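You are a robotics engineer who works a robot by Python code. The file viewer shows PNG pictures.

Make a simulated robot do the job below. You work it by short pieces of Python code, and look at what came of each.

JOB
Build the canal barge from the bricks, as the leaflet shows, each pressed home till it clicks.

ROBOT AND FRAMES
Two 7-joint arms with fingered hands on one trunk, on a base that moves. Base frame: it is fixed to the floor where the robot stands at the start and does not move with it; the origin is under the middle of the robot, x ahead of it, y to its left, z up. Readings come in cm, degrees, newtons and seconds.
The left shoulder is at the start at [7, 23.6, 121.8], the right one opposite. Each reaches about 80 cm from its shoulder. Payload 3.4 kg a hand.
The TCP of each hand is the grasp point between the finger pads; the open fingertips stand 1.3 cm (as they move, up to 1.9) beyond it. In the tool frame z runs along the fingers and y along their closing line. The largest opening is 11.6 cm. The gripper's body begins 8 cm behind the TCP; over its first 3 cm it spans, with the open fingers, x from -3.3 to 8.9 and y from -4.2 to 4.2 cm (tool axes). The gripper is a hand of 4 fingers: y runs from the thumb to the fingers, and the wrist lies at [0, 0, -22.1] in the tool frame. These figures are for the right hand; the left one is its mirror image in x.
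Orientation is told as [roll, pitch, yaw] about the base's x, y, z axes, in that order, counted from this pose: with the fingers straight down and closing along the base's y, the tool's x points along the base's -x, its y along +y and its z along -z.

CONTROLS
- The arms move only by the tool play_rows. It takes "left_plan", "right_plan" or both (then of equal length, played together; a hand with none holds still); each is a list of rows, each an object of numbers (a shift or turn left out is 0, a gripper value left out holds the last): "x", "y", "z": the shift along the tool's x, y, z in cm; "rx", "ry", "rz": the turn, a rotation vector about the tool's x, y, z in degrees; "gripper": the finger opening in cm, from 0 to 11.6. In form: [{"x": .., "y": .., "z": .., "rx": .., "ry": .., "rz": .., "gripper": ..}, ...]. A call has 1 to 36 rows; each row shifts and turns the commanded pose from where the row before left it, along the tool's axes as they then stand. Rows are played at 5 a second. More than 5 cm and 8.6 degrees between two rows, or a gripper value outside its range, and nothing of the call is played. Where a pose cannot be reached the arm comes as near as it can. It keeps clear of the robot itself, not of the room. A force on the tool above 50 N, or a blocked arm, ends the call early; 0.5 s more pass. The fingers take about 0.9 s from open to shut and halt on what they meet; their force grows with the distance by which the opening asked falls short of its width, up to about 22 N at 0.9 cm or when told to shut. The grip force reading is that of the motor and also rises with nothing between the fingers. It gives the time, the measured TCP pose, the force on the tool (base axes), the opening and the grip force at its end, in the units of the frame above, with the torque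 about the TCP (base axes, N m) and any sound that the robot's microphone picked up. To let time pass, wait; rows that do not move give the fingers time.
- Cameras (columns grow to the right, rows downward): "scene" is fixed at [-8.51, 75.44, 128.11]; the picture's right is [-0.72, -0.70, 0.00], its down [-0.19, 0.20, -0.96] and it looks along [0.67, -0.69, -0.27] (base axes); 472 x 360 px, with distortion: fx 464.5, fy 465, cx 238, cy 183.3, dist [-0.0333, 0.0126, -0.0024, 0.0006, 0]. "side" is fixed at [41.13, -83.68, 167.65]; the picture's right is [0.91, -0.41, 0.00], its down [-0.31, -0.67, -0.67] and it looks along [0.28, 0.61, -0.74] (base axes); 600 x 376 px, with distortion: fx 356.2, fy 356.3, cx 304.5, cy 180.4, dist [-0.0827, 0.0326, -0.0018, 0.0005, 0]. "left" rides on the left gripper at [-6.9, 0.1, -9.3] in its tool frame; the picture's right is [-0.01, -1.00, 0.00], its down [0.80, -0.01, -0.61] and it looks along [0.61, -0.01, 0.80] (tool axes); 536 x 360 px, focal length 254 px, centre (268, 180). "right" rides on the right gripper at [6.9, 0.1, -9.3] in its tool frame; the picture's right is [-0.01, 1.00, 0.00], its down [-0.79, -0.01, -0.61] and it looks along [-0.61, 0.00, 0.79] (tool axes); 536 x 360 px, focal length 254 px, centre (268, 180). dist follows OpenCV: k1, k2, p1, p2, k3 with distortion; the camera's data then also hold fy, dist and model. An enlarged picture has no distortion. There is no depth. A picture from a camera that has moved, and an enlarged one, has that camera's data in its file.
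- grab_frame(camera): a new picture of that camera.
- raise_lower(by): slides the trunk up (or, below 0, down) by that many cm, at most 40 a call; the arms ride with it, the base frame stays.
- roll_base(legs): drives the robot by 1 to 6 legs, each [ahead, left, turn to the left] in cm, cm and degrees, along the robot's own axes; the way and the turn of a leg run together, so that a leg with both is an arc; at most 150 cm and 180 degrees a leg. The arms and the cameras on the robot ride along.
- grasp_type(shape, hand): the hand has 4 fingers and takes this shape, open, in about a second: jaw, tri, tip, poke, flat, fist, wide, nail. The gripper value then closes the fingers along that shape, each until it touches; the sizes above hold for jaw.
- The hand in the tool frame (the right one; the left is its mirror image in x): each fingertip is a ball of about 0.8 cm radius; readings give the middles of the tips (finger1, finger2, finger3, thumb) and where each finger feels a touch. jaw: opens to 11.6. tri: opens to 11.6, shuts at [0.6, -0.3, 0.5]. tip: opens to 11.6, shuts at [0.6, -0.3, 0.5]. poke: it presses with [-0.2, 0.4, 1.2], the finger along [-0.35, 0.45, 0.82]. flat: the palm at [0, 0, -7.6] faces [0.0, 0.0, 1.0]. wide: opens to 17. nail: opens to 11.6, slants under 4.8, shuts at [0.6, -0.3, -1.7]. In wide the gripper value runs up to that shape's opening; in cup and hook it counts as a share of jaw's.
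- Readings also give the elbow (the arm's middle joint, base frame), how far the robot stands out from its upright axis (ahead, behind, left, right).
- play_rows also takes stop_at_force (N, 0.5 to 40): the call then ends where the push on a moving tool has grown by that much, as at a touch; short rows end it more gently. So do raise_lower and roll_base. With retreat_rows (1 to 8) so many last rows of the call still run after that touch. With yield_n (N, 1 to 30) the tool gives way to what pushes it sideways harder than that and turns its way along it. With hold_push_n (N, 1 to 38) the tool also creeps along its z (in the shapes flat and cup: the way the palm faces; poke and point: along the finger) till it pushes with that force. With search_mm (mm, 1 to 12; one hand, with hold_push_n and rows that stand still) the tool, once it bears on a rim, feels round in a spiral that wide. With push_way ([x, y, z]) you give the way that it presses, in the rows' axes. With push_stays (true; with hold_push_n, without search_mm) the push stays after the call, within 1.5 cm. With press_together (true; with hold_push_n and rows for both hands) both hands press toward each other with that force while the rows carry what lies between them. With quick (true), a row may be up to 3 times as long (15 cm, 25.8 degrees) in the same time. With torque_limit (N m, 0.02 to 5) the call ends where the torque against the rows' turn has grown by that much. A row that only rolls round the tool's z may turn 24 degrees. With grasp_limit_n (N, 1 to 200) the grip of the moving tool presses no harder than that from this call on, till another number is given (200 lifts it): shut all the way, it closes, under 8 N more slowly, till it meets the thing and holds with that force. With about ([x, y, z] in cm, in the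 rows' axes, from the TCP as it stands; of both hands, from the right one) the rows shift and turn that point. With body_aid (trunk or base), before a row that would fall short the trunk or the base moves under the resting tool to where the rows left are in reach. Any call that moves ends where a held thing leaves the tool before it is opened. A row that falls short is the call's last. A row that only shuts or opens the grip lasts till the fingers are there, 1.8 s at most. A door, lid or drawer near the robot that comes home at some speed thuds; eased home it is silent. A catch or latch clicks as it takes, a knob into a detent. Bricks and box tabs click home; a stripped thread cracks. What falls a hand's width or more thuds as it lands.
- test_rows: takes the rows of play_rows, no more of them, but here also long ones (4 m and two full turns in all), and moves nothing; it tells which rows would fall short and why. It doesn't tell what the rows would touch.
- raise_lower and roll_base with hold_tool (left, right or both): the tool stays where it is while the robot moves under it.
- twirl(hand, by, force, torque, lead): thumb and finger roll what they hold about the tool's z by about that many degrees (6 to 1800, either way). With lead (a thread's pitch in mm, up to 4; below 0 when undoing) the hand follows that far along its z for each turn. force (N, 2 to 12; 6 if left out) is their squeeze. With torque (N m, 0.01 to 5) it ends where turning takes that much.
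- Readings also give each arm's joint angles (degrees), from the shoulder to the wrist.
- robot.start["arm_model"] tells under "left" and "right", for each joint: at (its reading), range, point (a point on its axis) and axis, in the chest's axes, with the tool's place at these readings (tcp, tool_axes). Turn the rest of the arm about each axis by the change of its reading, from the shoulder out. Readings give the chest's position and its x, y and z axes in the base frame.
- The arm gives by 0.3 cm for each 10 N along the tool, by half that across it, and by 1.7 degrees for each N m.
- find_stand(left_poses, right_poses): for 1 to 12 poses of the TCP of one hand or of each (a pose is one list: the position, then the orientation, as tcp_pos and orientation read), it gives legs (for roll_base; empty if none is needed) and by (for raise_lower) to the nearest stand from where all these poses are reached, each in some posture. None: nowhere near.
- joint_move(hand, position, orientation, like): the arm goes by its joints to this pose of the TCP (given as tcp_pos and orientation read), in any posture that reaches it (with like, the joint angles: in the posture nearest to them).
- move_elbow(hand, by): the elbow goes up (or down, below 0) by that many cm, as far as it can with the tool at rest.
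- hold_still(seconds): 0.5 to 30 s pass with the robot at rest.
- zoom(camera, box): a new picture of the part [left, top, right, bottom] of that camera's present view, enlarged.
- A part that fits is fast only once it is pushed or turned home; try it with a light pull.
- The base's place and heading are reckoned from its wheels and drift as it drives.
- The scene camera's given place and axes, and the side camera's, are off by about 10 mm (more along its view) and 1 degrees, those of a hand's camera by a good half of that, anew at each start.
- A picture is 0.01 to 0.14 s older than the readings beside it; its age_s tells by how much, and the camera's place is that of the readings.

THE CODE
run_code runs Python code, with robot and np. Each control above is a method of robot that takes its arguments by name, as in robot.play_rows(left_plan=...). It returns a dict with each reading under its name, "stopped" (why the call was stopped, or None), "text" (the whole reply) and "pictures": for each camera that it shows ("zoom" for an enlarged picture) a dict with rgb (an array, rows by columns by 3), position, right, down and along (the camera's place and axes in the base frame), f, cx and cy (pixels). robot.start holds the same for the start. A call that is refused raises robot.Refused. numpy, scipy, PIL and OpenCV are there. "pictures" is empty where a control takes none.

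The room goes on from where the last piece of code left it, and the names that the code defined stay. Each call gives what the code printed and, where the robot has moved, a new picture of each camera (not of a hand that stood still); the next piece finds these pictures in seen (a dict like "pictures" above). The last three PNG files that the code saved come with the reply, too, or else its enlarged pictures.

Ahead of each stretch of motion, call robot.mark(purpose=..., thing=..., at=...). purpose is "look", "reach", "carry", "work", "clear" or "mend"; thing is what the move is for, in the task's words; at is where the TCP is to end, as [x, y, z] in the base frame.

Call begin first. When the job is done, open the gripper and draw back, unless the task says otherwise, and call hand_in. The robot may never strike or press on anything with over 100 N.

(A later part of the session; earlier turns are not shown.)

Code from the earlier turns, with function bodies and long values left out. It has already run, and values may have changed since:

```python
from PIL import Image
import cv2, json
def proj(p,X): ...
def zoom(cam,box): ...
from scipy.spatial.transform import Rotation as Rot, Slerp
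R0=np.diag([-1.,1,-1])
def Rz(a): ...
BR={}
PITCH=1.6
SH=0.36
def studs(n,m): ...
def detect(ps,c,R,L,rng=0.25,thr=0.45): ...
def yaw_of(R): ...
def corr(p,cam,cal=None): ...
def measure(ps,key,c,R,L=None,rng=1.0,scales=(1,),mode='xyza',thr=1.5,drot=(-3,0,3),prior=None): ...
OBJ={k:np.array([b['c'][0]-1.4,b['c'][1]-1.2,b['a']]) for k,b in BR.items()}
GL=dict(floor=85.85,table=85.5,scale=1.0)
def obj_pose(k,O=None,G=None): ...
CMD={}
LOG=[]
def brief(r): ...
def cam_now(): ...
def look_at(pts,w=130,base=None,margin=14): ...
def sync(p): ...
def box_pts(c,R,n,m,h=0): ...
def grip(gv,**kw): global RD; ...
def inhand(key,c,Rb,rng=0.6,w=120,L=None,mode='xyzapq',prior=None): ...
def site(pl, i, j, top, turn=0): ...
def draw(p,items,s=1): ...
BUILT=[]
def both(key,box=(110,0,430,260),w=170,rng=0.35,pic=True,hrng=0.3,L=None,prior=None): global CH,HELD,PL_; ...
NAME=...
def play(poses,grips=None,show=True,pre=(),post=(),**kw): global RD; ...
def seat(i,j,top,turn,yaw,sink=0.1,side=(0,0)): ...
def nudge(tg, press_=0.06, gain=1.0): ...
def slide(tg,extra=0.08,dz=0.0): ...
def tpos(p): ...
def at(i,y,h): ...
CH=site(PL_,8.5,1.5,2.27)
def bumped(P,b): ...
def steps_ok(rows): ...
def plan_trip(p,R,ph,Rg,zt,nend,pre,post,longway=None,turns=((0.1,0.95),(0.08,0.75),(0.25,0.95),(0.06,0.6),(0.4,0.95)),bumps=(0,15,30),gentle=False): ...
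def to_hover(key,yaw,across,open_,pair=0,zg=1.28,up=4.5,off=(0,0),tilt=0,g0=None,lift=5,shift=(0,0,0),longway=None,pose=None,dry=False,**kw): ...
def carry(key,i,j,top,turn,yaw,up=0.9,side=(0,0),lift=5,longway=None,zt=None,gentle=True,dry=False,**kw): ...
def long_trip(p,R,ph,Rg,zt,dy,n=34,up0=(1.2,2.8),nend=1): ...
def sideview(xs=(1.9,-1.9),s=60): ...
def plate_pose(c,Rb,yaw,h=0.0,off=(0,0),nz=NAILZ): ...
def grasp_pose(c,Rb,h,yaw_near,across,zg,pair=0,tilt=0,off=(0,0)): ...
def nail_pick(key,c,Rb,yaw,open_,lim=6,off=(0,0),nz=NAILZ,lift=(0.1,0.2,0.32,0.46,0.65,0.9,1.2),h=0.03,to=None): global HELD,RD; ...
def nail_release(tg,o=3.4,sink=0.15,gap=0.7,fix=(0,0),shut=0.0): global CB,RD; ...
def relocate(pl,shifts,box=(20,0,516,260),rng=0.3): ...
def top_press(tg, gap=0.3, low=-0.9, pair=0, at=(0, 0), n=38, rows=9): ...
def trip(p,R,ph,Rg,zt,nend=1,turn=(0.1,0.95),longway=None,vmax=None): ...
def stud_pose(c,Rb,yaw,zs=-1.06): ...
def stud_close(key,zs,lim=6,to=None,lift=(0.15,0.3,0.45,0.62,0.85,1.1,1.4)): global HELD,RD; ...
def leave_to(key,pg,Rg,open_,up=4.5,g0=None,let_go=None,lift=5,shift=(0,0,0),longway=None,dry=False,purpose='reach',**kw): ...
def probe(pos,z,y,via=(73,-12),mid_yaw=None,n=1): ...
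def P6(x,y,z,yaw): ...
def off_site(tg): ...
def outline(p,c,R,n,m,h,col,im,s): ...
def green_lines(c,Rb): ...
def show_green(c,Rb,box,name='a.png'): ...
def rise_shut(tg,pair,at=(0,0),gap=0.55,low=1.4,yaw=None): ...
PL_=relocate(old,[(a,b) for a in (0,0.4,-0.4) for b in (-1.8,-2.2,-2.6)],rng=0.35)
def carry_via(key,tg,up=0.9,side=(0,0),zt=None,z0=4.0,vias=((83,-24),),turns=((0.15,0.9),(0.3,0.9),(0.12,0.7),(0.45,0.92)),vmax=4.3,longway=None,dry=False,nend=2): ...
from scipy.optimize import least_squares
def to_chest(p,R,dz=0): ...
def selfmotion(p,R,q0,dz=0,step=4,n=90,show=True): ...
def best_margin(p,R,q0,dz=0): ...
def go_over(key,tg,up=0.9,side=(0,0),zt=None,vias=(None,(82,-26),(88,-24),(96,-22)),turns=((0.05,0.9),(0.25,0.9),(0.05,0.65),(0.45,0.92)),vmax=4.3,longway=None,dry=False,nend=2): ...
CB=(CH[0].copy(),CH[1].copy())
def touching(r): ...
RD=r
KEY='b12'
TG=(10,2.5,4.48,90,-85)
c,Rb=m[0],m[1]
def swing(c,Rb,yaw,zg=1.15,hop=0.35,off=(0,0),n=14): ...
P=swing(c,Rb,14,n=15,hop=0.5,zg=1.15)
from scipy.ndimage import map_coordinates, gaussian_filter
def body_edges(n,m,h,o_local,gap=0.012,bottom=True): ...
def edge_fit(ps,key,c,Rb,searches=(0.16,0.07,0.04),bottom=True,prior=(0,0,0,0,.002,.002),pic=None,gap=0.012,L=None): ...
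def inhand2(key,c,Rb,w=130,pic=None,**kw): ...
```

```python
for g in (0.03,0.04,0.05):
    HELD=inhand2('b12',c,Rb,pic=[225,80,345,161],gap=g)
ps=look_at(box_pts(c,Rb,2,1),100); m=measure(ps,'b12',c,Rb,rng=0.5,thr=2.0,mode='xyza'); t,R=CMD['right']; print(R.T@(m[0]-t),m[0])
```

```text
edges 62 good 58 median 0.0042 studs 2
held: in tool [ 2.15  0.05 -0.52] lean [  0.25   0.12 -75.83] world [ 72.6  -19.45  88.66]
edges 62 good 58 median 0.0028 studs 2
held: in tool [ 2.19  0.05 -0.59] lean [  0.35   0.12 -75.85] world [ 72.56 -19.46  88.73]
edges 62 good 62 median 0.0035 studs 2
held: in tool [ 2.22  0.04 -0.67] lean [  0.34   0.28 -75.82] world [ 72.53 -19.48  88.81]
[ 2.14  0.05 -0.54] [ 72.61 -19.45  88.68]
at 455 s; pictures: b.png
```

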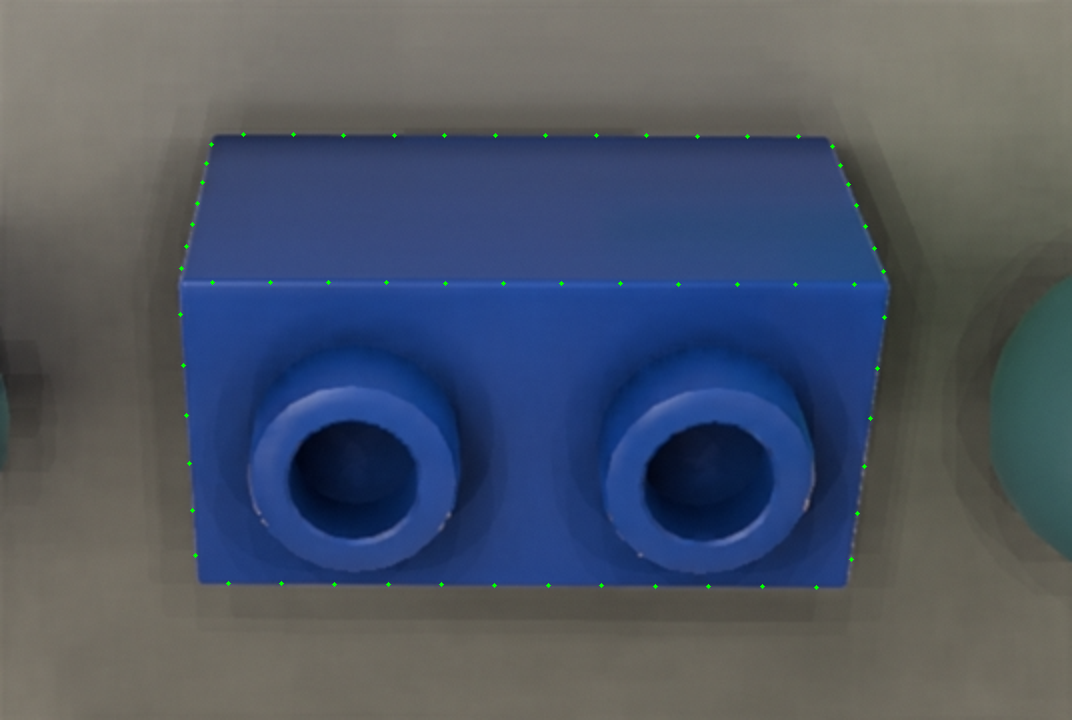

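```python
import functools
edge_fit.__defaults__=((0.16,0.07,0.04),True,(0,0,0,0,.002,.002),None,0.04,None)
t,R=CMD['right']
r=play([(t+R@np.array([0.2,0.03,0]),R),(t+R@np.array([0.24,0.04,0]),R)],post=[dict(gripper=2.3)])
HELD=inhand2('b12',c,Rb,pic=[215,85,355,179])
P=carry_via('b12',TG,up=0.9,side=(0.55,0),z0=5,vias=(None,(80,-28),(86,-26)),dry=True)
for p,R in P: print(np.round(p,1),round(yaw_of(R@R0.T),1))
```

```text
time_s: 456.4 | right_tcp_pos: [74.56, -19.11, 88.17] | right_orientation: [-0.3, 0.0, 14.2] | right_contact_force: [-0.8, -0.7, -0.6] | right_wrist_torque: [0.01, 0.0, -0.03] | right_finger_gap: 2.46 | right_grip_force: 6.5 | right_fingertips: [[1.95, 2.11, 0.44], [-1.87, 0.75, -0.02], [-1.87, -0.64, 0.11], [1.87, -2.2, 0.38]] | right_touch: [[1.89, 1.61, 0.34], -, -, [1.76, -1.6, 0.48]] | right_joint angles: [-33.6, 145.6, -48.0, 124.1, 26.5, 10.4, 56.2] | right joints allow a turn about the tool's z of: [130.0, -310.0]
   reading - command [ 0.11 -0.11  0.03] [-0.05 -0.03  0.08]
edges 62 good 62 median 0.0056 studs 2
held: in tool [ 1.86  0.   -0.67] lean [ -0.49  -1.06 -75.73] world [ 72.61 -19.53  88.89]
via None turn (0.15, 0.9) rows 25 slope toward [ 1. -0.  0.]
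[ 74.4 -19.1  88.6] 14.0
[ 74.4 -19.1  89.4] 14.0
[ 74.4 -19.1  89.6] 14.0
[ 74.5 -19.5  90.2] 14.0
[ 74.6 -20.4  90.8] 14.0
[ 74.7 -21.8  91.4] 13.8
[ 74.9 -23.7  92. ] 11.9
[ 75.2 -26.1  92.6] 8.3
[ 75.5 -28.6  93.1] 2.8
[ 75.8 -31.1  93.5] -4.3
[ 76.1 -33.6  93.8] -12.0
[ 76.3 -36.1  94.1] -19.7
[ 76.6 -38.7  94.4] -27.4
[ 76.9 -41.2  94.6] -35.1
[ 77.2 -43.7  94.8] -42.8
[ 77.5 -46.3  95. ] -50.5
[ 77.8 -48.8  95.1] -58.1
[ 78.1 -51.4  95.2] -65.8
[ 78.4 -53.9  95.2] -73.2
[ 78.6 -56.3  95. ] -78.9
[ 78.9 -58.3  94.7] -82.8
[ 79.  -59.7  94. ] -84.9
[ 79.1 -60.1  93. ] -85.4
[ 79.1 -60.1  92.3] -85.4
[ 79.1 -60.1  92.1] -85.4
at 456 s; pictures: scene, right, side, b.png
```

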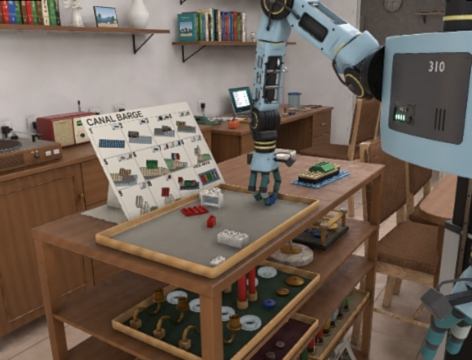

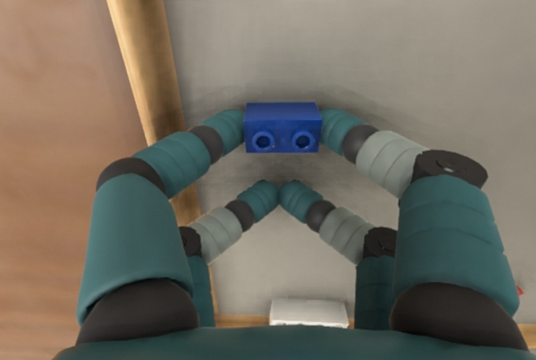

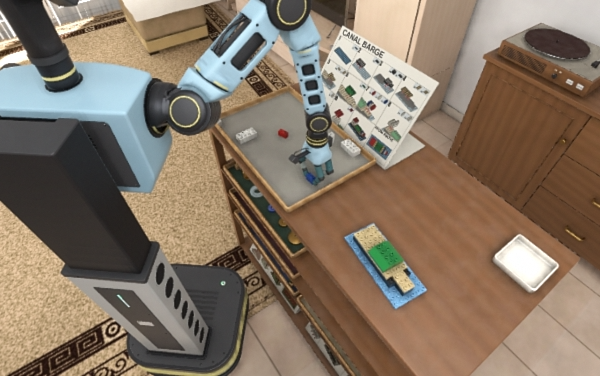

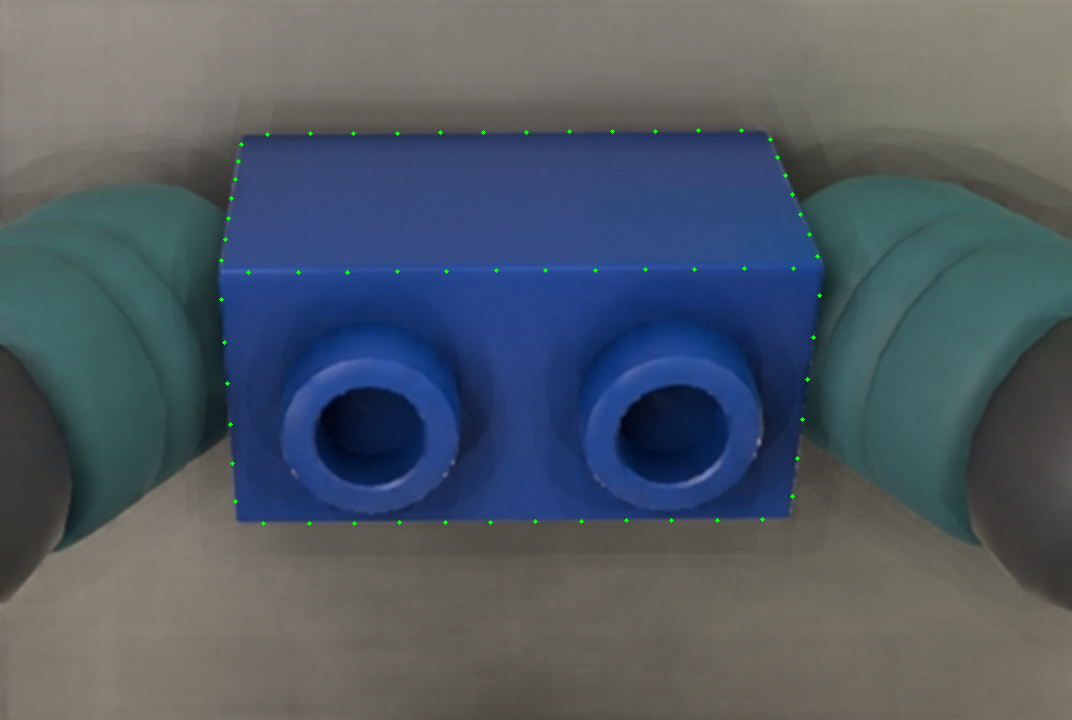

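```python
def both2(key,box=(40,0,496,250),rng=0.35,bottom=True,pic=True,free=False):
    global HELD,CH,CB
    both(None,box=box,rng=rng,pic=False); t,Rt=CMD['right']
    c0,R0_=(CB if free else (t+Rt@HELD[0],Rt@HELD[1]))
    HELD=inhand2(key,c0,R0_,bottom=bottom,pic=[195,60,385,188] if pic else None); CH=(t+Rt@HELD[0],Rt@HELD[1]); CB=(CH[0].copy(),CH[1].copy()); c2,R2=PL_
    base=R2.T@(CH[0]-CH[1][:,2]*(BR[key]['h']+SH)-c2)
    print('top off',np.round(off_site(TG),3).tolist(),'foot off',np.round([base[0]-(TG[0]-6.5)*PITCH,base[1]-(TG[1]-2.5)*PITCH],3).tolist(),'turn',Rot.from_matrix(R2.T@CH[1]).as_euler('ZYX',degrees=True))
    if pic: Image.fromarray(draw(corr(zoom('right',[70,0,470,269]),'right'),[(CH[0],CH[1],studs(BR[key]['n'],BR[key]['m']),(0,255,255))],1.6)).save('a.png')
r=carry_via('b12',TG,up=0.8,side=(0,0),z0=6,vias=(None,(80,-28),(86,-26)))
both2('b12')
```

```text
via None turn (0.15, 0.9) rows 25 slope toward [ 1. -0.  0.]
time_s: 462.4 | right_tcp_pos: [79.09, -59.68, 92.17] | right_orientation: [0.9, -0.4, -85.3] | right_contact_force: [0.0, 0.3, -0.2] | right_wrist_torque: [0.07, -0.04, 0.02] | right_finger_gap: 2.41 | right_grip_force: 3.2 | right_fingertips: [[1.83, 2.28, 0.46], [-1.86, 1.51, 0.47], [-1.92, -1.53, 0.39], [1.84, -2.2, 0.51]] | right_touch: [[1.9, 1.56, 0.51], -, -, [1.86, -1.44, 0.54]] | right_joint angles: [-2.5, 108.0, -128.1, 65.8, 47.9, 56.6, 103.9] | right joints allow a turn about the tool's z of: [70.0, -310.0]
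   reading - command [ 0.07 -0.08  0.15] [0.05 0.03 0.07]
model: studs 16 res 0.0055 moved [-0.21  0.22 -0.07] lean [  0.    -0.08 -85.11]
edges 61 good 58 median 0.0024 studs 2
held: in tool [ 1.89 -0.02 -0.61] lean [   0.96    1.2  -175.27] world [ 78.79 -57.66  92.64]
top off [0.166, 0.116, 1.229] foot off [0.202, 0.164] turn [-90.16   1.2    0.88]
at 462 s; pictures: scene, right, side, b.png, a.png
```

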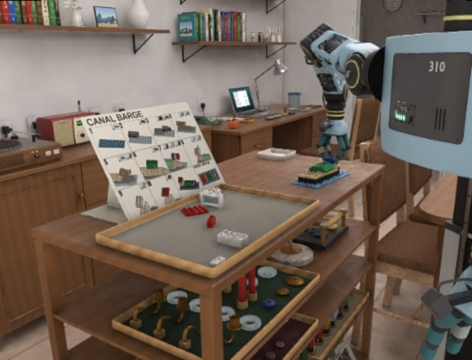

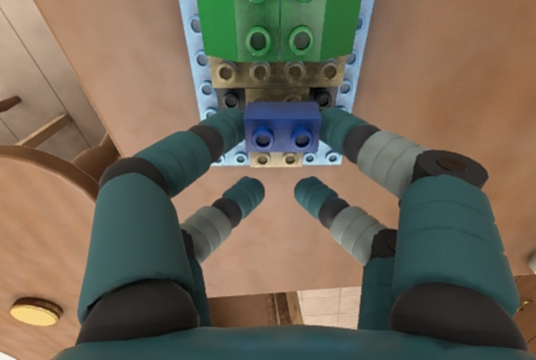

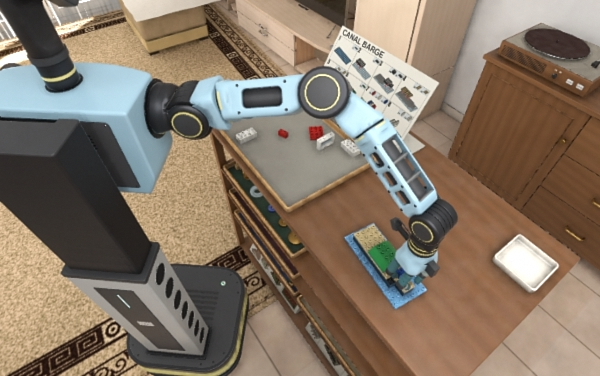

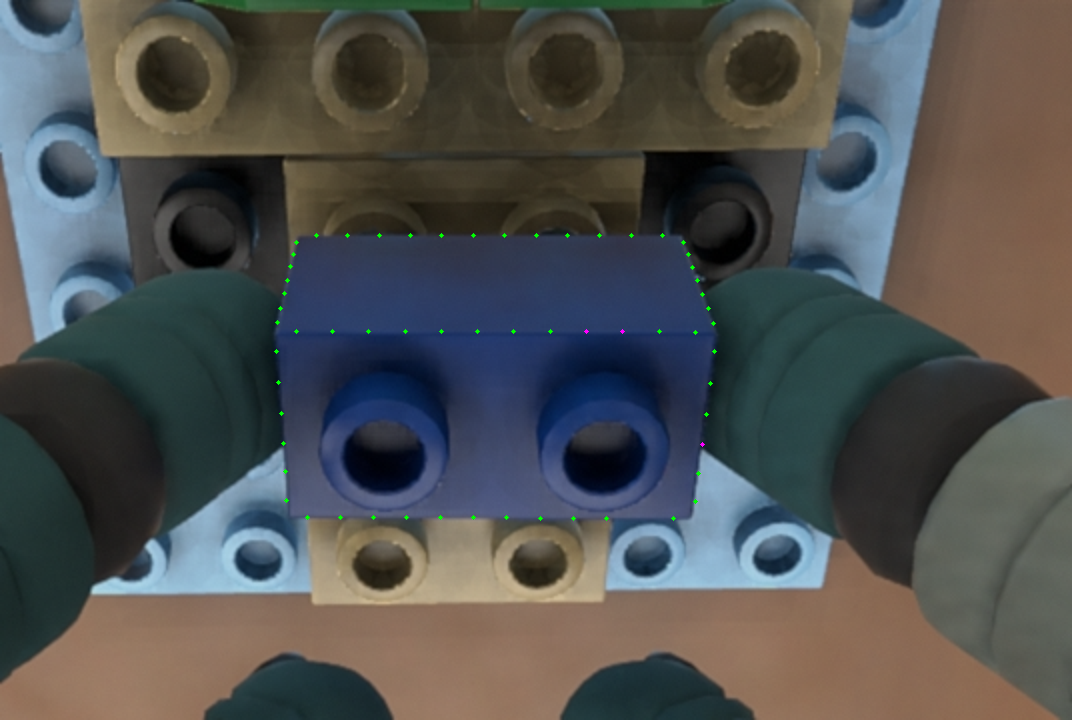

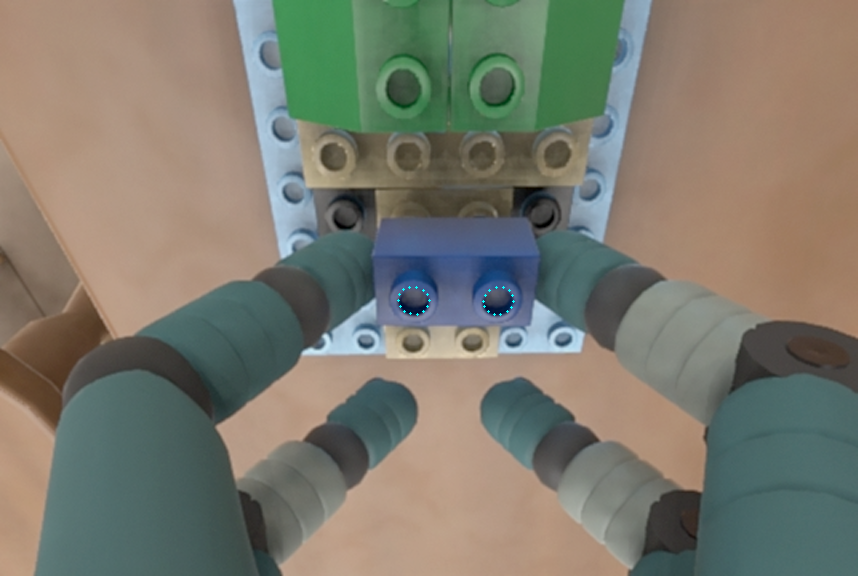

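```python
robot.mark(purpose='carry',thing=NAME['b12'],at=np.round(CMD['right'][0]-[0,0,0.9],1).tolist())
r=seat(*TG,sink=0.08)
both2('b12')
```

```text
time_s: 464.1 | right_tcp_pos: [78.82, -59.49, 91.14] | right_orientation: [-0.3, 0.7, -85.4] | right_contact_force: [1.5, 0.4, 1.3] | right_wrist_torque: [0.06, -0.03, 0.0] | right_finger_gap: 2.45 | right_grip_force: 3.6 | right_fingertips: [[1.83, 2.28, 0.46], [-1.82, 1.53, 0.32], [-1.85, -1.45, 0.31], [1.89, -2.1, 0.46]] | right_touch: [[1.84, 1.58, 0.46], -, -, [1.77, -1.48, 0.51]] | right_joint angles: [-5.4, 105.1, -127.9, 63.5, 50.6, 59.1, 103.8] | right joints allow a turn about the tool's z of: [70.0, -310.0]
   reading - command [-0.01 -0.1   0.1 ] [ 0.26 -0.14 -0.08]
model: studs 15 res 0.0083 moved [ 0.03 -0.02 -0.1 ] lean [  0.04  -0.   -85.04]
edges 62 good 57 median 0.0043 studs 2
held: in tool [ 1.8   0.01 -0.62] lean [  -4.07   -0.22 -175.19] world [ 78.71 -57.68  91.65]
top off [0.14, -0.002, 0.333] foot off [-0.022, -0.012] turn [-90.16  -0.27  -4.07]
at 464 s; pictures: scene, right, side, b.png, a.png
```

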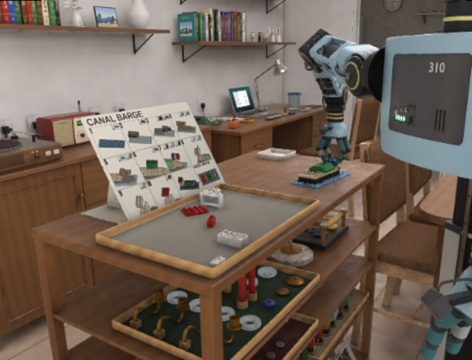

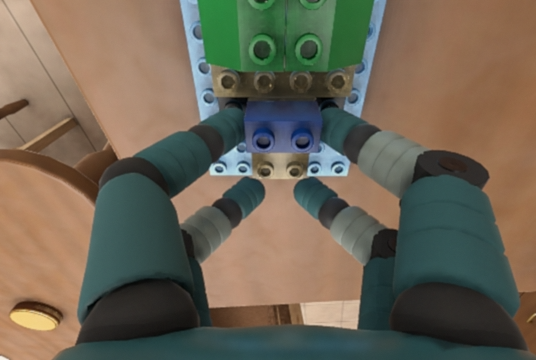

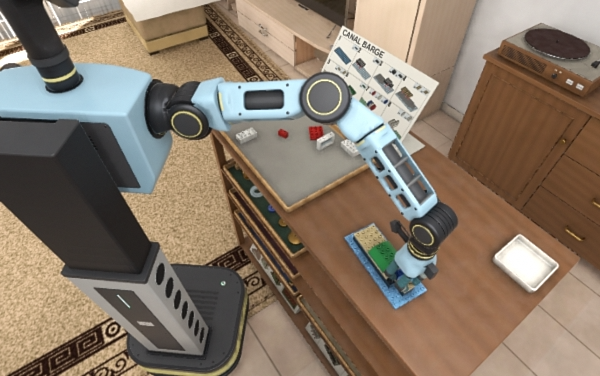

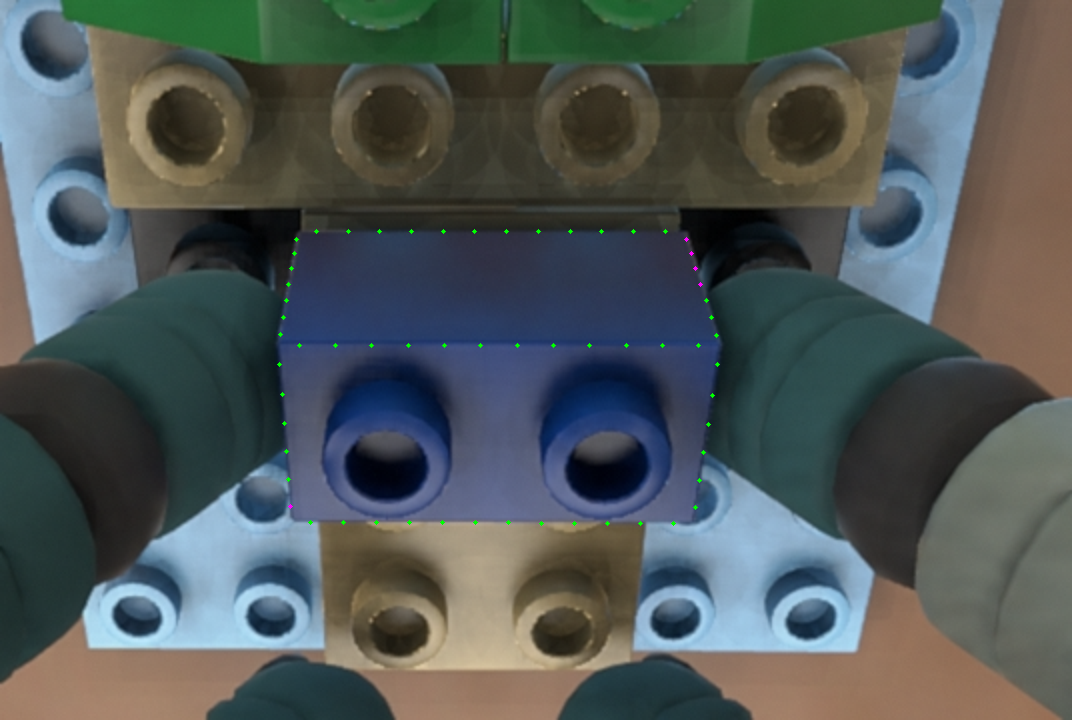

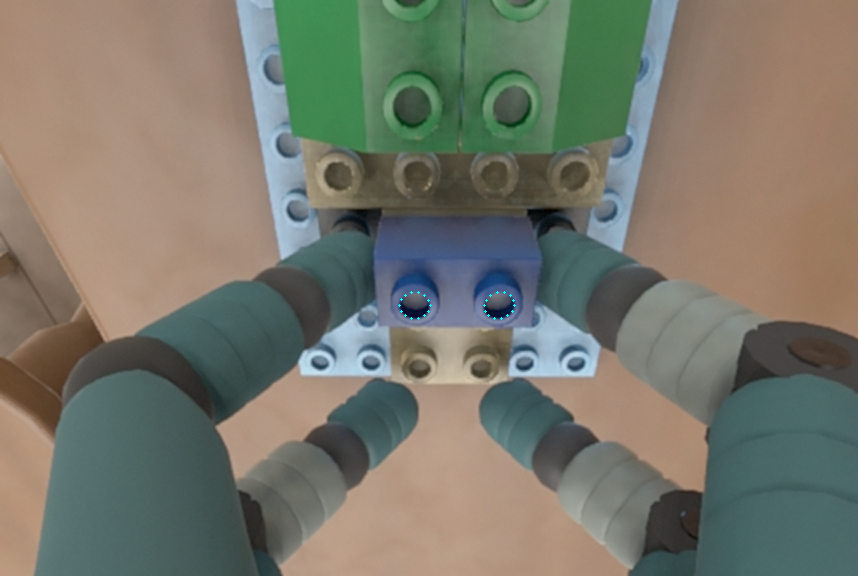

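```python
robot.mark(purpose='work',thing=NAME['b12'],at=np.round(CMD['right'][0]+[0,0,1],1).tolist())
p,R=CMD['right']; d=PL_[1]@np.array([-0.11,0,0.04])
r=play([(p+d*.6,R),(p+d,R),(p+d,R)])
both2('b12',pic=False)
if np.abs(off_site(TG)[:2]).max()<0.08:
    r=grip(4.6); assert not touching(r)
    both2('b12',free=True)
```

```text
time_s: 465.4 | right_tcp_pos: [78.91, -59.25, 91.27] | right_orientation: [-0.4, 0.6, -85.3] | right_contact_force: [-0.6, 0.3, 0.1] | right_wrist_torque: [-0.02, -0.01, -0.02] | right_finger_gap: 2.41 | right_grip_force: 3.3 | right_fingertips: [[1.83, 2.28, 0.46], [-1.97, 1.42, 0.37], [-1.88, -1.63, 0.41], [1.84, -2.26, 0.51]] | right_touch: [[1.9, 1.64, 0.54], -, -, [1.82, -1.59, 0.49]] | right_joint angles: [-10.3, 104.2, -125.0, 63.8, 53.1, 59.7, 103.1] | right joints allow a turn about the tool's z of: [70.0, -310.0]
   reading - command [0.07 0.1  0.22] [ 0.02  0.11 -0.06]
model: studs 16 res 0.0072 moved [0.03 0.05 0.27] lean [  0.02  -0.11 -85.14]
edges 61 good 57 median 0.0043 studs 2
held: in tool [ 1.91 -0.03 -0.64] lean [   1.03   -0.31 -175.15] world [ 78.73 -57.41  91.96]
top off [-0.067, 0.013, 0.368] foot off [-0.03, -0.001] turn [-90.    -0.33   0.93]
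time_s: 466.5 | right_tcp_pos: [78.91, -59.24, 91.27] | right_orientation: [-0.4, 0.5, -85.2] | right_contact_force: [0.3, 0.1, -0.7] | right_mean force: [-0.11, -0.06, 0.23] | right_wrist_torque: [0.0, 0.02, 0.03] | right_finger_gap: 4.52 | right_grip_force: 0.1 | right_fingertips: [[1.81, 3.05, 0.54], [-1.8, 3.0, 0.37], [-1.86, -2.97, 0.45], [1.82, -3.08, 0.47]] | right_joint angles: [-10.3, 104.2, -124.9, 63.8, 53.0, 59.7, 103.1] | right joints allow a turn about the tool's z of: [70.0, -310.0]
model: studs 20 res 0.008 moved [-0.   -0.   -0.01] lean [  0.01  -0.12 -85.12]
edges 61 good 57 median 0.0029 studs 2
held: in tool [ 1.9  -0.02 -0.67] lean [   1.     -0.17 -175.21] world [ 78.72 -57.4   91.98]
top off [-0.075, 0.008, 0.398] foot off [-0.04, 0.0] turn [-90.09  -0.18   0.87]
at 467 s; pictures: scene, right, side, b.png, a.png
```

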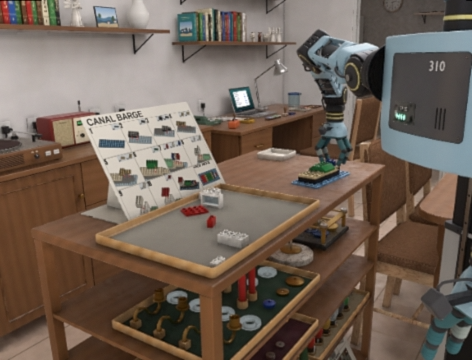

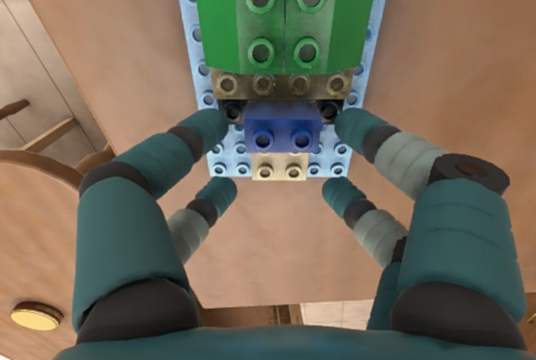

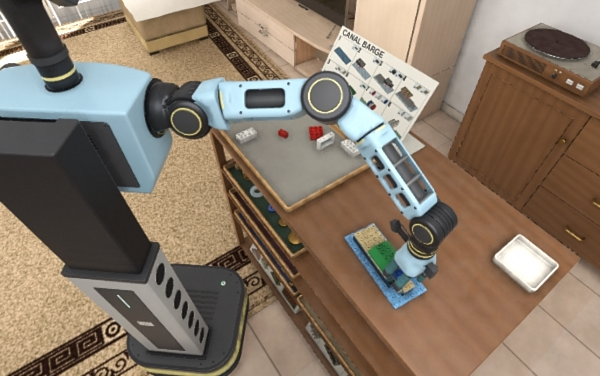

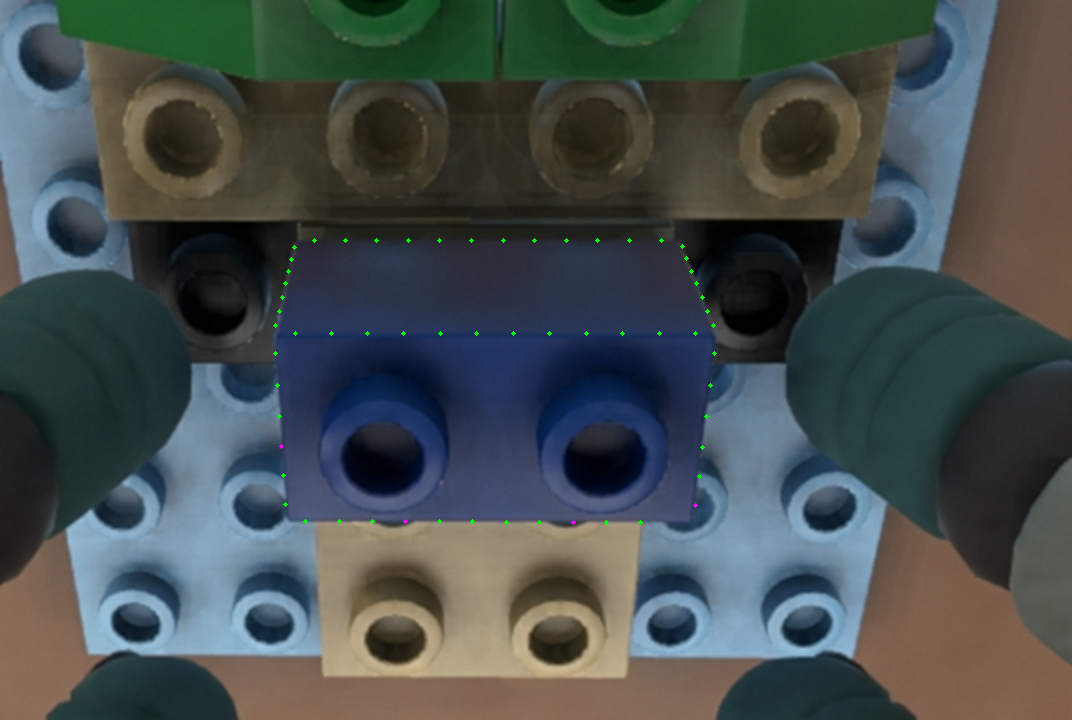

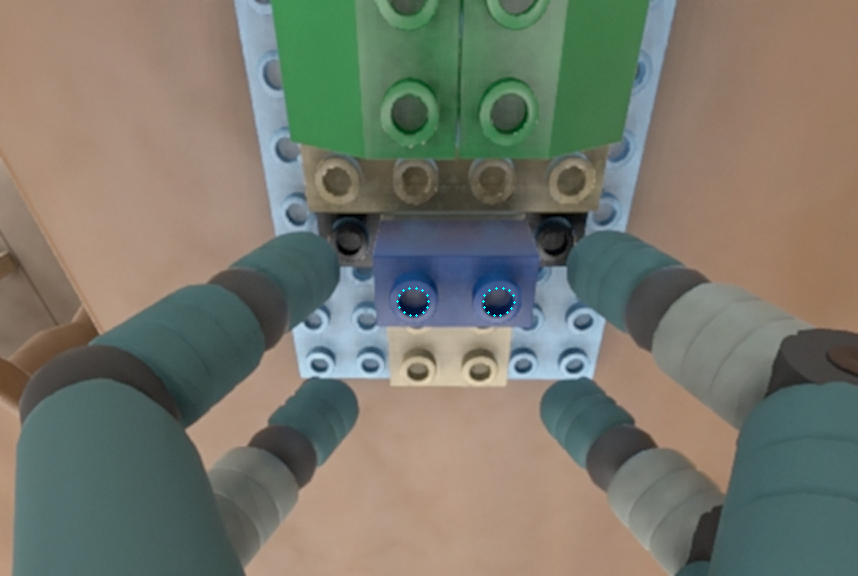

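```python
def tips_on(tg,at=(0,0)):
    # where the pressing pair stands, from the site's middle, in plate axes
    t,R=CMD['right']; cs=site(PL_,tg[0]+at[0]/PITCH,tg[1]+at[1]/PITCH,tg[2]+0.35)[0]
    return PL_[1].T@(t+R@np.array([1.9,0,0.45])-cs)
def press_at(tg,at=(0,0),n=38,rows=8):
    global RD
    t,R=CMD['right']; e=tips_on(tg,at); d=R.T@(PL_[1]@np.array([-e[0],-e[1],0]))
    robot.mark(purpose='work',thing=NAME[KEY],at=np.round(t-[0,0,0.9],1).tolist())
    first=dict(x=float(d[0]),y=float(d[1]),z=0.0) if np.linalg.norm(d)>0.08 else dict(z=0.0)
    r=robot.play_rows(right_plan=[first]+[dict(z=0.0)]*rows,hold_push_n=n); RD=r; LOG.append(r); brief(r); return r
r=rise_shut(TG,1,gap=0.6)
both(None,box=(40,0,496,250),pic=False); print('tips',tips_on(TG))
Image.fromarray(zoom('right',[170,30,410,191])['rgb']).resize((1072,720),Image.BICUBIC).save('a.png')
```

```text
time_s: 469.8 | right_tcp_pos: [78.87, -59.3, 93.9] | right_orientation: [0.2, 0.1, -85.3] | right_contact_force: [-0.3, 0.2, 0.6] | right_wrist_torque: [0.01, -0.01, 0.0] | right_finger_gap: 0.0 | right_grip_force: 22.2 | right_fingertips: [[1.84, 0.54, 0.44], [-1.84, 0.64, 0.29], [-1.89, -0.28, 0.29], [1.87, -0.36, 0.32]] | right_joint angles: [-11.9, 108.1, -124.4, 66.5, 52.4, 61.0, 102.4] | right joints allow a turn about the tool's z of: [70.0, -310.0]
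   reading - command [-0.    0.07 -0.03] [ 0.12 -0.19  0.08]
model: studs 16 res 0.0067 moved [-0.11  0.08 -0.19] lean [  0.04  -0.04 -85.16]
tips [-0.03  0.02  1.54]
at 470 s; pictures: scene, right, side, a.png
```

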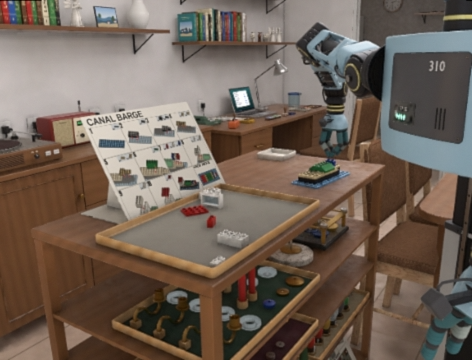

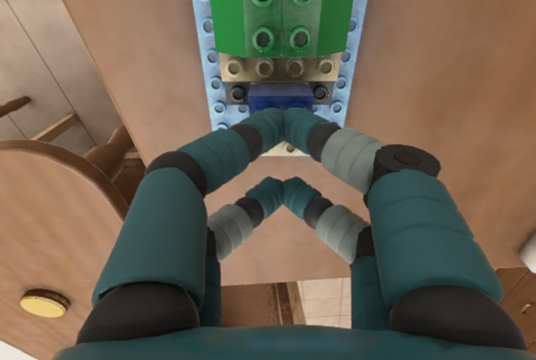

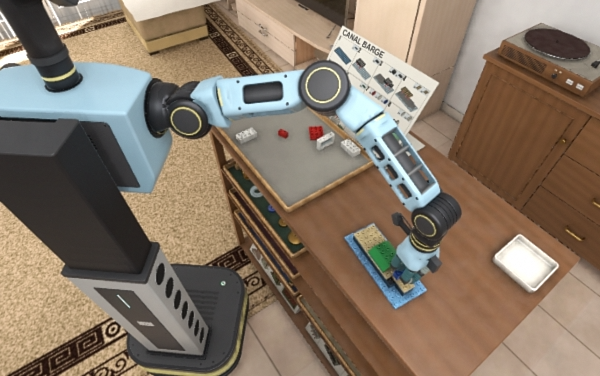

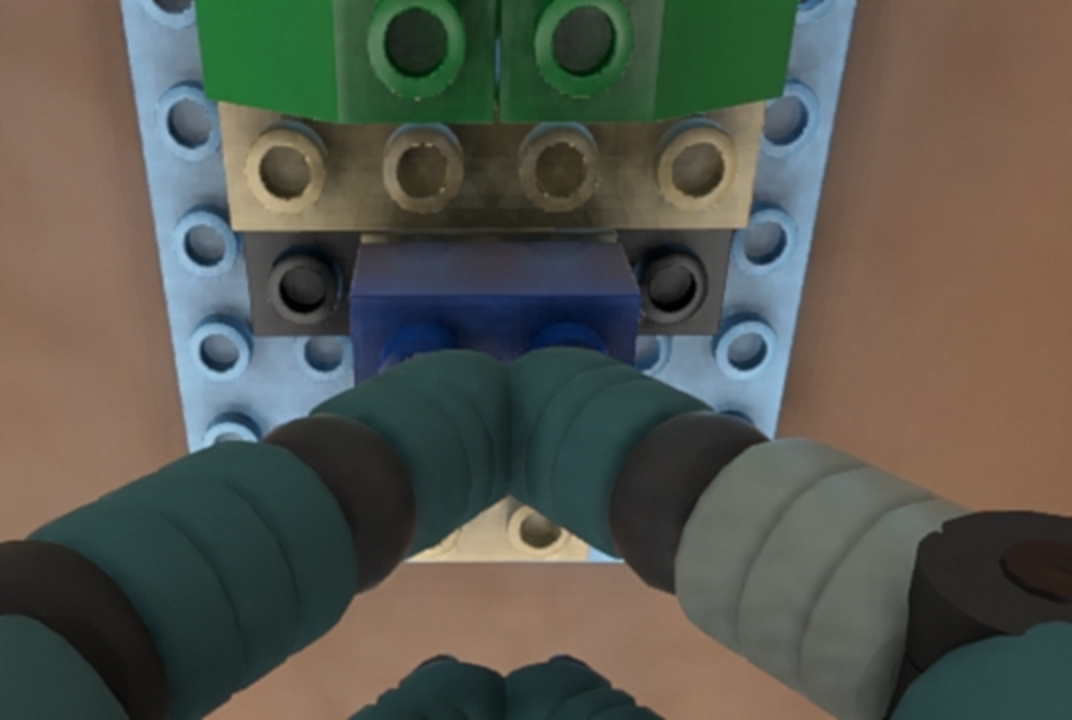

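```python
r=press_at(TG,rows=9)
both(None,box=(40,0,496,250),pic=False); print('tips',tips_on(TG))
Image.fromarray(zoom('right',[170,30,410,191])['rgb']).resize((1072,720),Image.BICUBIC).save('a.png')
Image.fromarray(zoom('scene',[295,150,345,188])['rgb']).resize((944,720),Image.BICUBIC).save('b.png')
```

```text
time_s: 471.9 | right_tcp_pos: [78.99, -59.38, 92.76] | right_orientation: [0.8, 0.5, -85.5] | right_contact_force: [3.0, -1.2, 37.3] | right_mean force: [2.11, -0.64, 22.15] | right_wrist_torque: [0.57, -0.12, -0.03] | right_finger_gap: 0.0 | right_grip_force: 21.6 | right_fingertips: [[1.96, 0.52, 0.31], [-1.92, 0.55, 0.3], [-1.89, -0.28, 0.29], [1.87, -0.47, 0.3]] | right_joint angles: [-10.3, 104.5, -126.5, 62.8, 54.6, 61.6, 102.8] | right joints allow a turn about the tool's z of: [70.0, -310.0] | heard: click
model: studs 15 res 0.0064 moved [ 0.03 -0.02  0.11] lean [  0.11  -0.05 -85.13]
tips [-0.07  0.12  0.48]
at 472 s; pictures: scene, right, side, a.png, b.png
```

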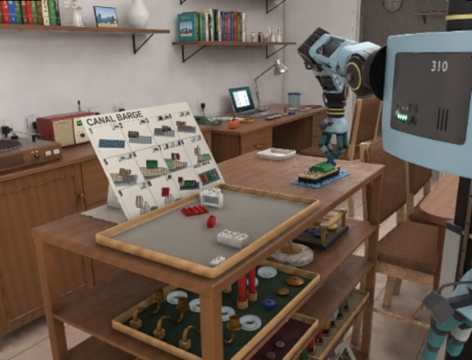

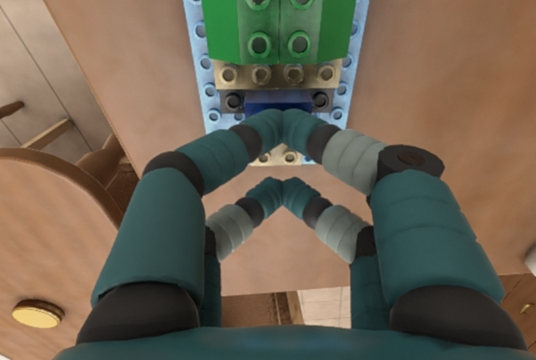

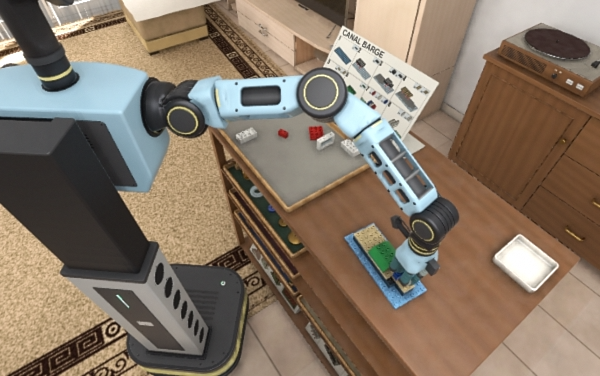

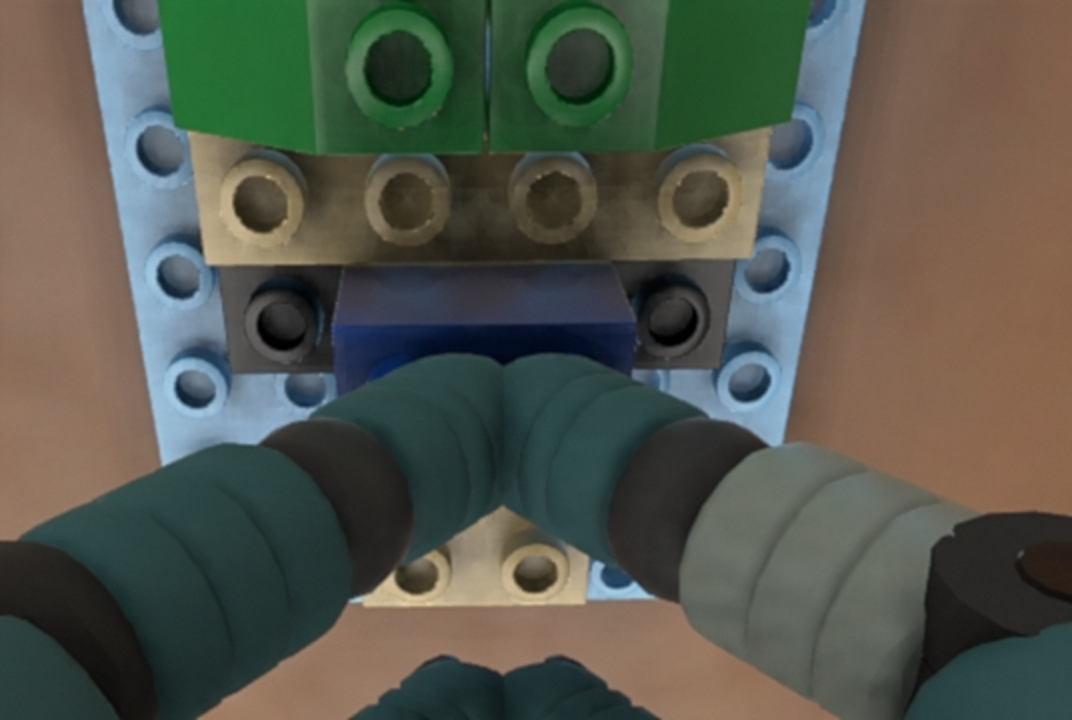

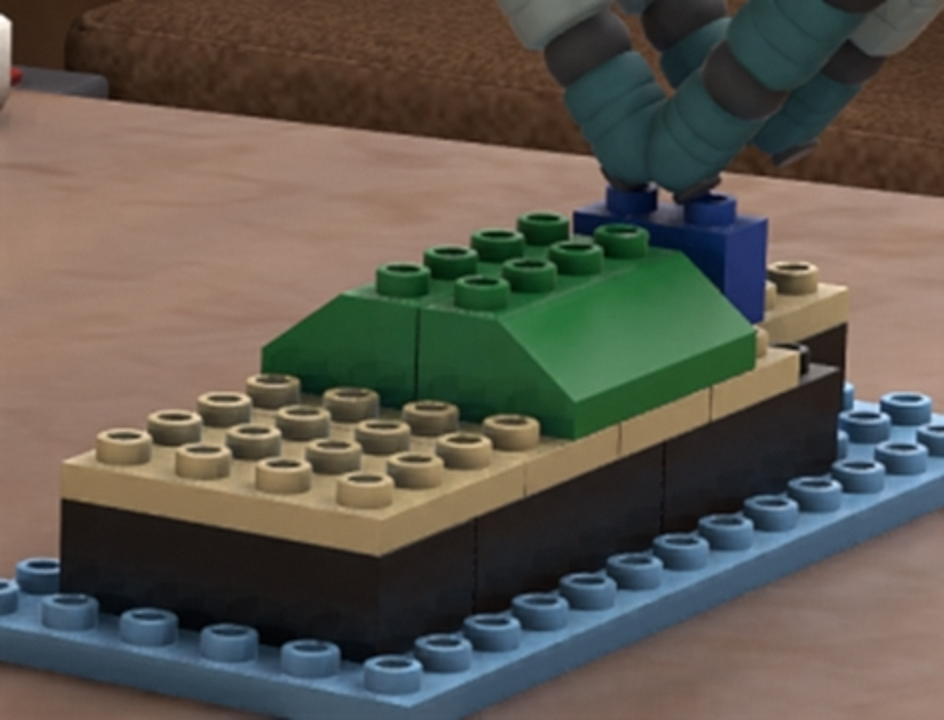

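```python
BUILT.append(dict(key='b12',i=(10,10),j=(2,3),top=4.48)); OBJ.pop('b12')
Image.fromarray(zoom('scene',[185,240,245,286])['rgb']).resize((944,720),Image.BICUBIC).save('a.png')
Image.fromarray(zoom('side',[200,100,290,156])['rgb']).resize((1200,752),Image.BICUBIC).save('b.png')
print(GL)
c,Rb=obj_pose('w12'); print(c,tpos(c))
```

```text
{'floor': np.float64(86.41826008281329), 'table': np.float64(85.96715666794391), 'scale': np.float64(1.0000030262022441)}
[53.72 18.   88.7 ] [55.98  8.69]
at 472 s; pictures: a.png, b.png
```

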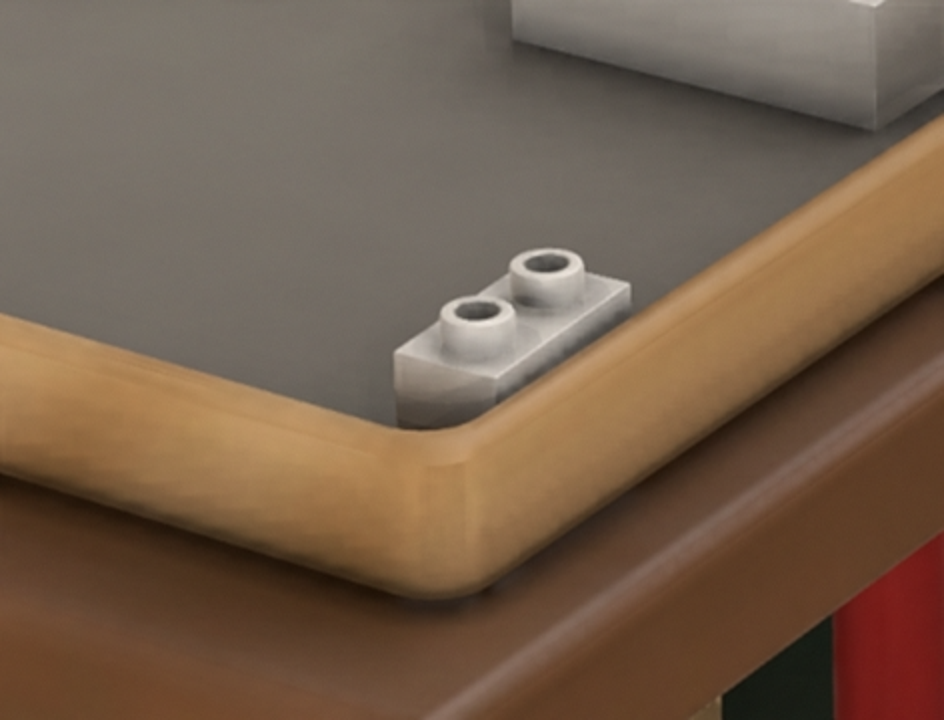

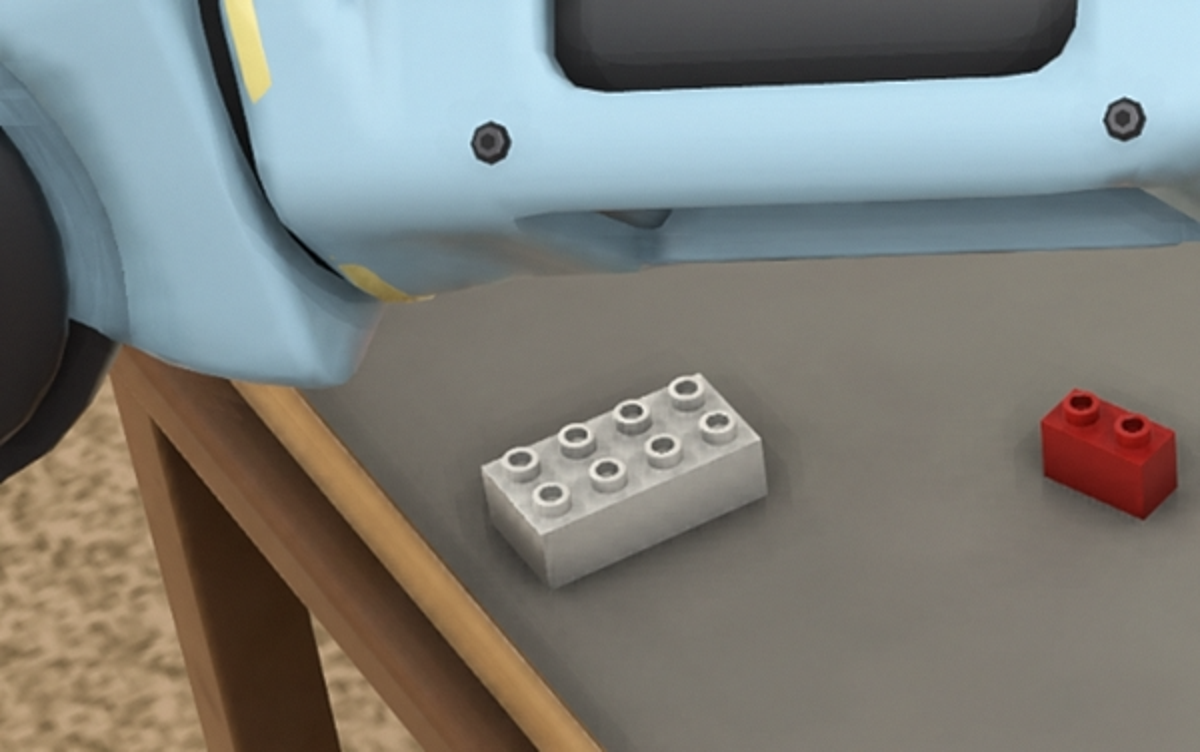

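```python
KEY='w12'; TG=(11,2.5,4.48,90,-85)
c,Rb=obj_pose('w12'); pg,Rg=grasp_pose(c,Rb,1.92,194,'l',1.15,1,0); print(pg)
for dz in (0,-3,-5,-7,-9):
    for nm,p in (('grip',pg),('up',pg+[0,0,4])):
        o=selfmotion(p,Rg,[-60,145,48,107,-75,60,20],dz=dz,n=130,show=False); ok=[x for x in o if x[2]>1]; k=int(np.argmax([x[2] for x in o])); q,el,mg,jn=o[k]
        print(dz,nm,np.round(q).astype(int).tolist(),f'm{mg:.0f} j{jn} n{len(ok)}',np.round(el,1))
print(robot.find_stand(right_poses=[[*pg.round(2).tolist(),0,0,-166]]))
print(RD['chest position'])
Image.fromarray(seen['side']['rgb']).save('a.png')
```

```text
[51.87 17.54 88.07]
0 grip [-68, 149, 54, 104, -76, 63, 23] m-2 j1 n0 [ 66.2  -6.  123.2]
0 up [-66, 147, 59, 105, -74, 69, 22] m-0 j1 n0 [ 66.7  -7.2 124.1]
-3 grip [-67, 147, 58, 105, -75, 68, 23] m-1 j1 n0 [ 66.7  -7.  120.7]
-3 up [-65, 145, 63, 105, -73, 74, 22] m1 j1 n0 [ 66.9  -7.9 121.6]
-5 grip [-65, 146, 59, 105, -73, 71, 22] m1 j2 n0 [ 66.6  -7.4 119.5]
-5 up [-63, 145, 64, 105, -71, 77, 21] m2 j2 n2 [ 66.8  -8.3 120.3]
-7 grip [-65, 145, 63, 105, -73, 74, 22] m1 j1 n0 [ 66.9  -7.9 117.6]
-7 up [-63, 144, 68, 104, -70, 80, 21] m3 j1 n3 [ 67.   -8.6 118.3]
-9 grip [-63, 145, 64, 105, -71, 77, 21] m2 j2 n2 [ 66.8  -8.3 116.3]
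-9 up [-62, 144, 69, 103, -68, 83, 20] m3 j2 n4 [ 66.8  -8.9 117.1]
{'stopped': None, 'text': 'legs: []\nby: 0.0', 'legs': [], 'by': 0.0, 'pictures': {}}
[20.33, -16.37, 123.09]
at 472 s; pictures: scene, side, a.png
```

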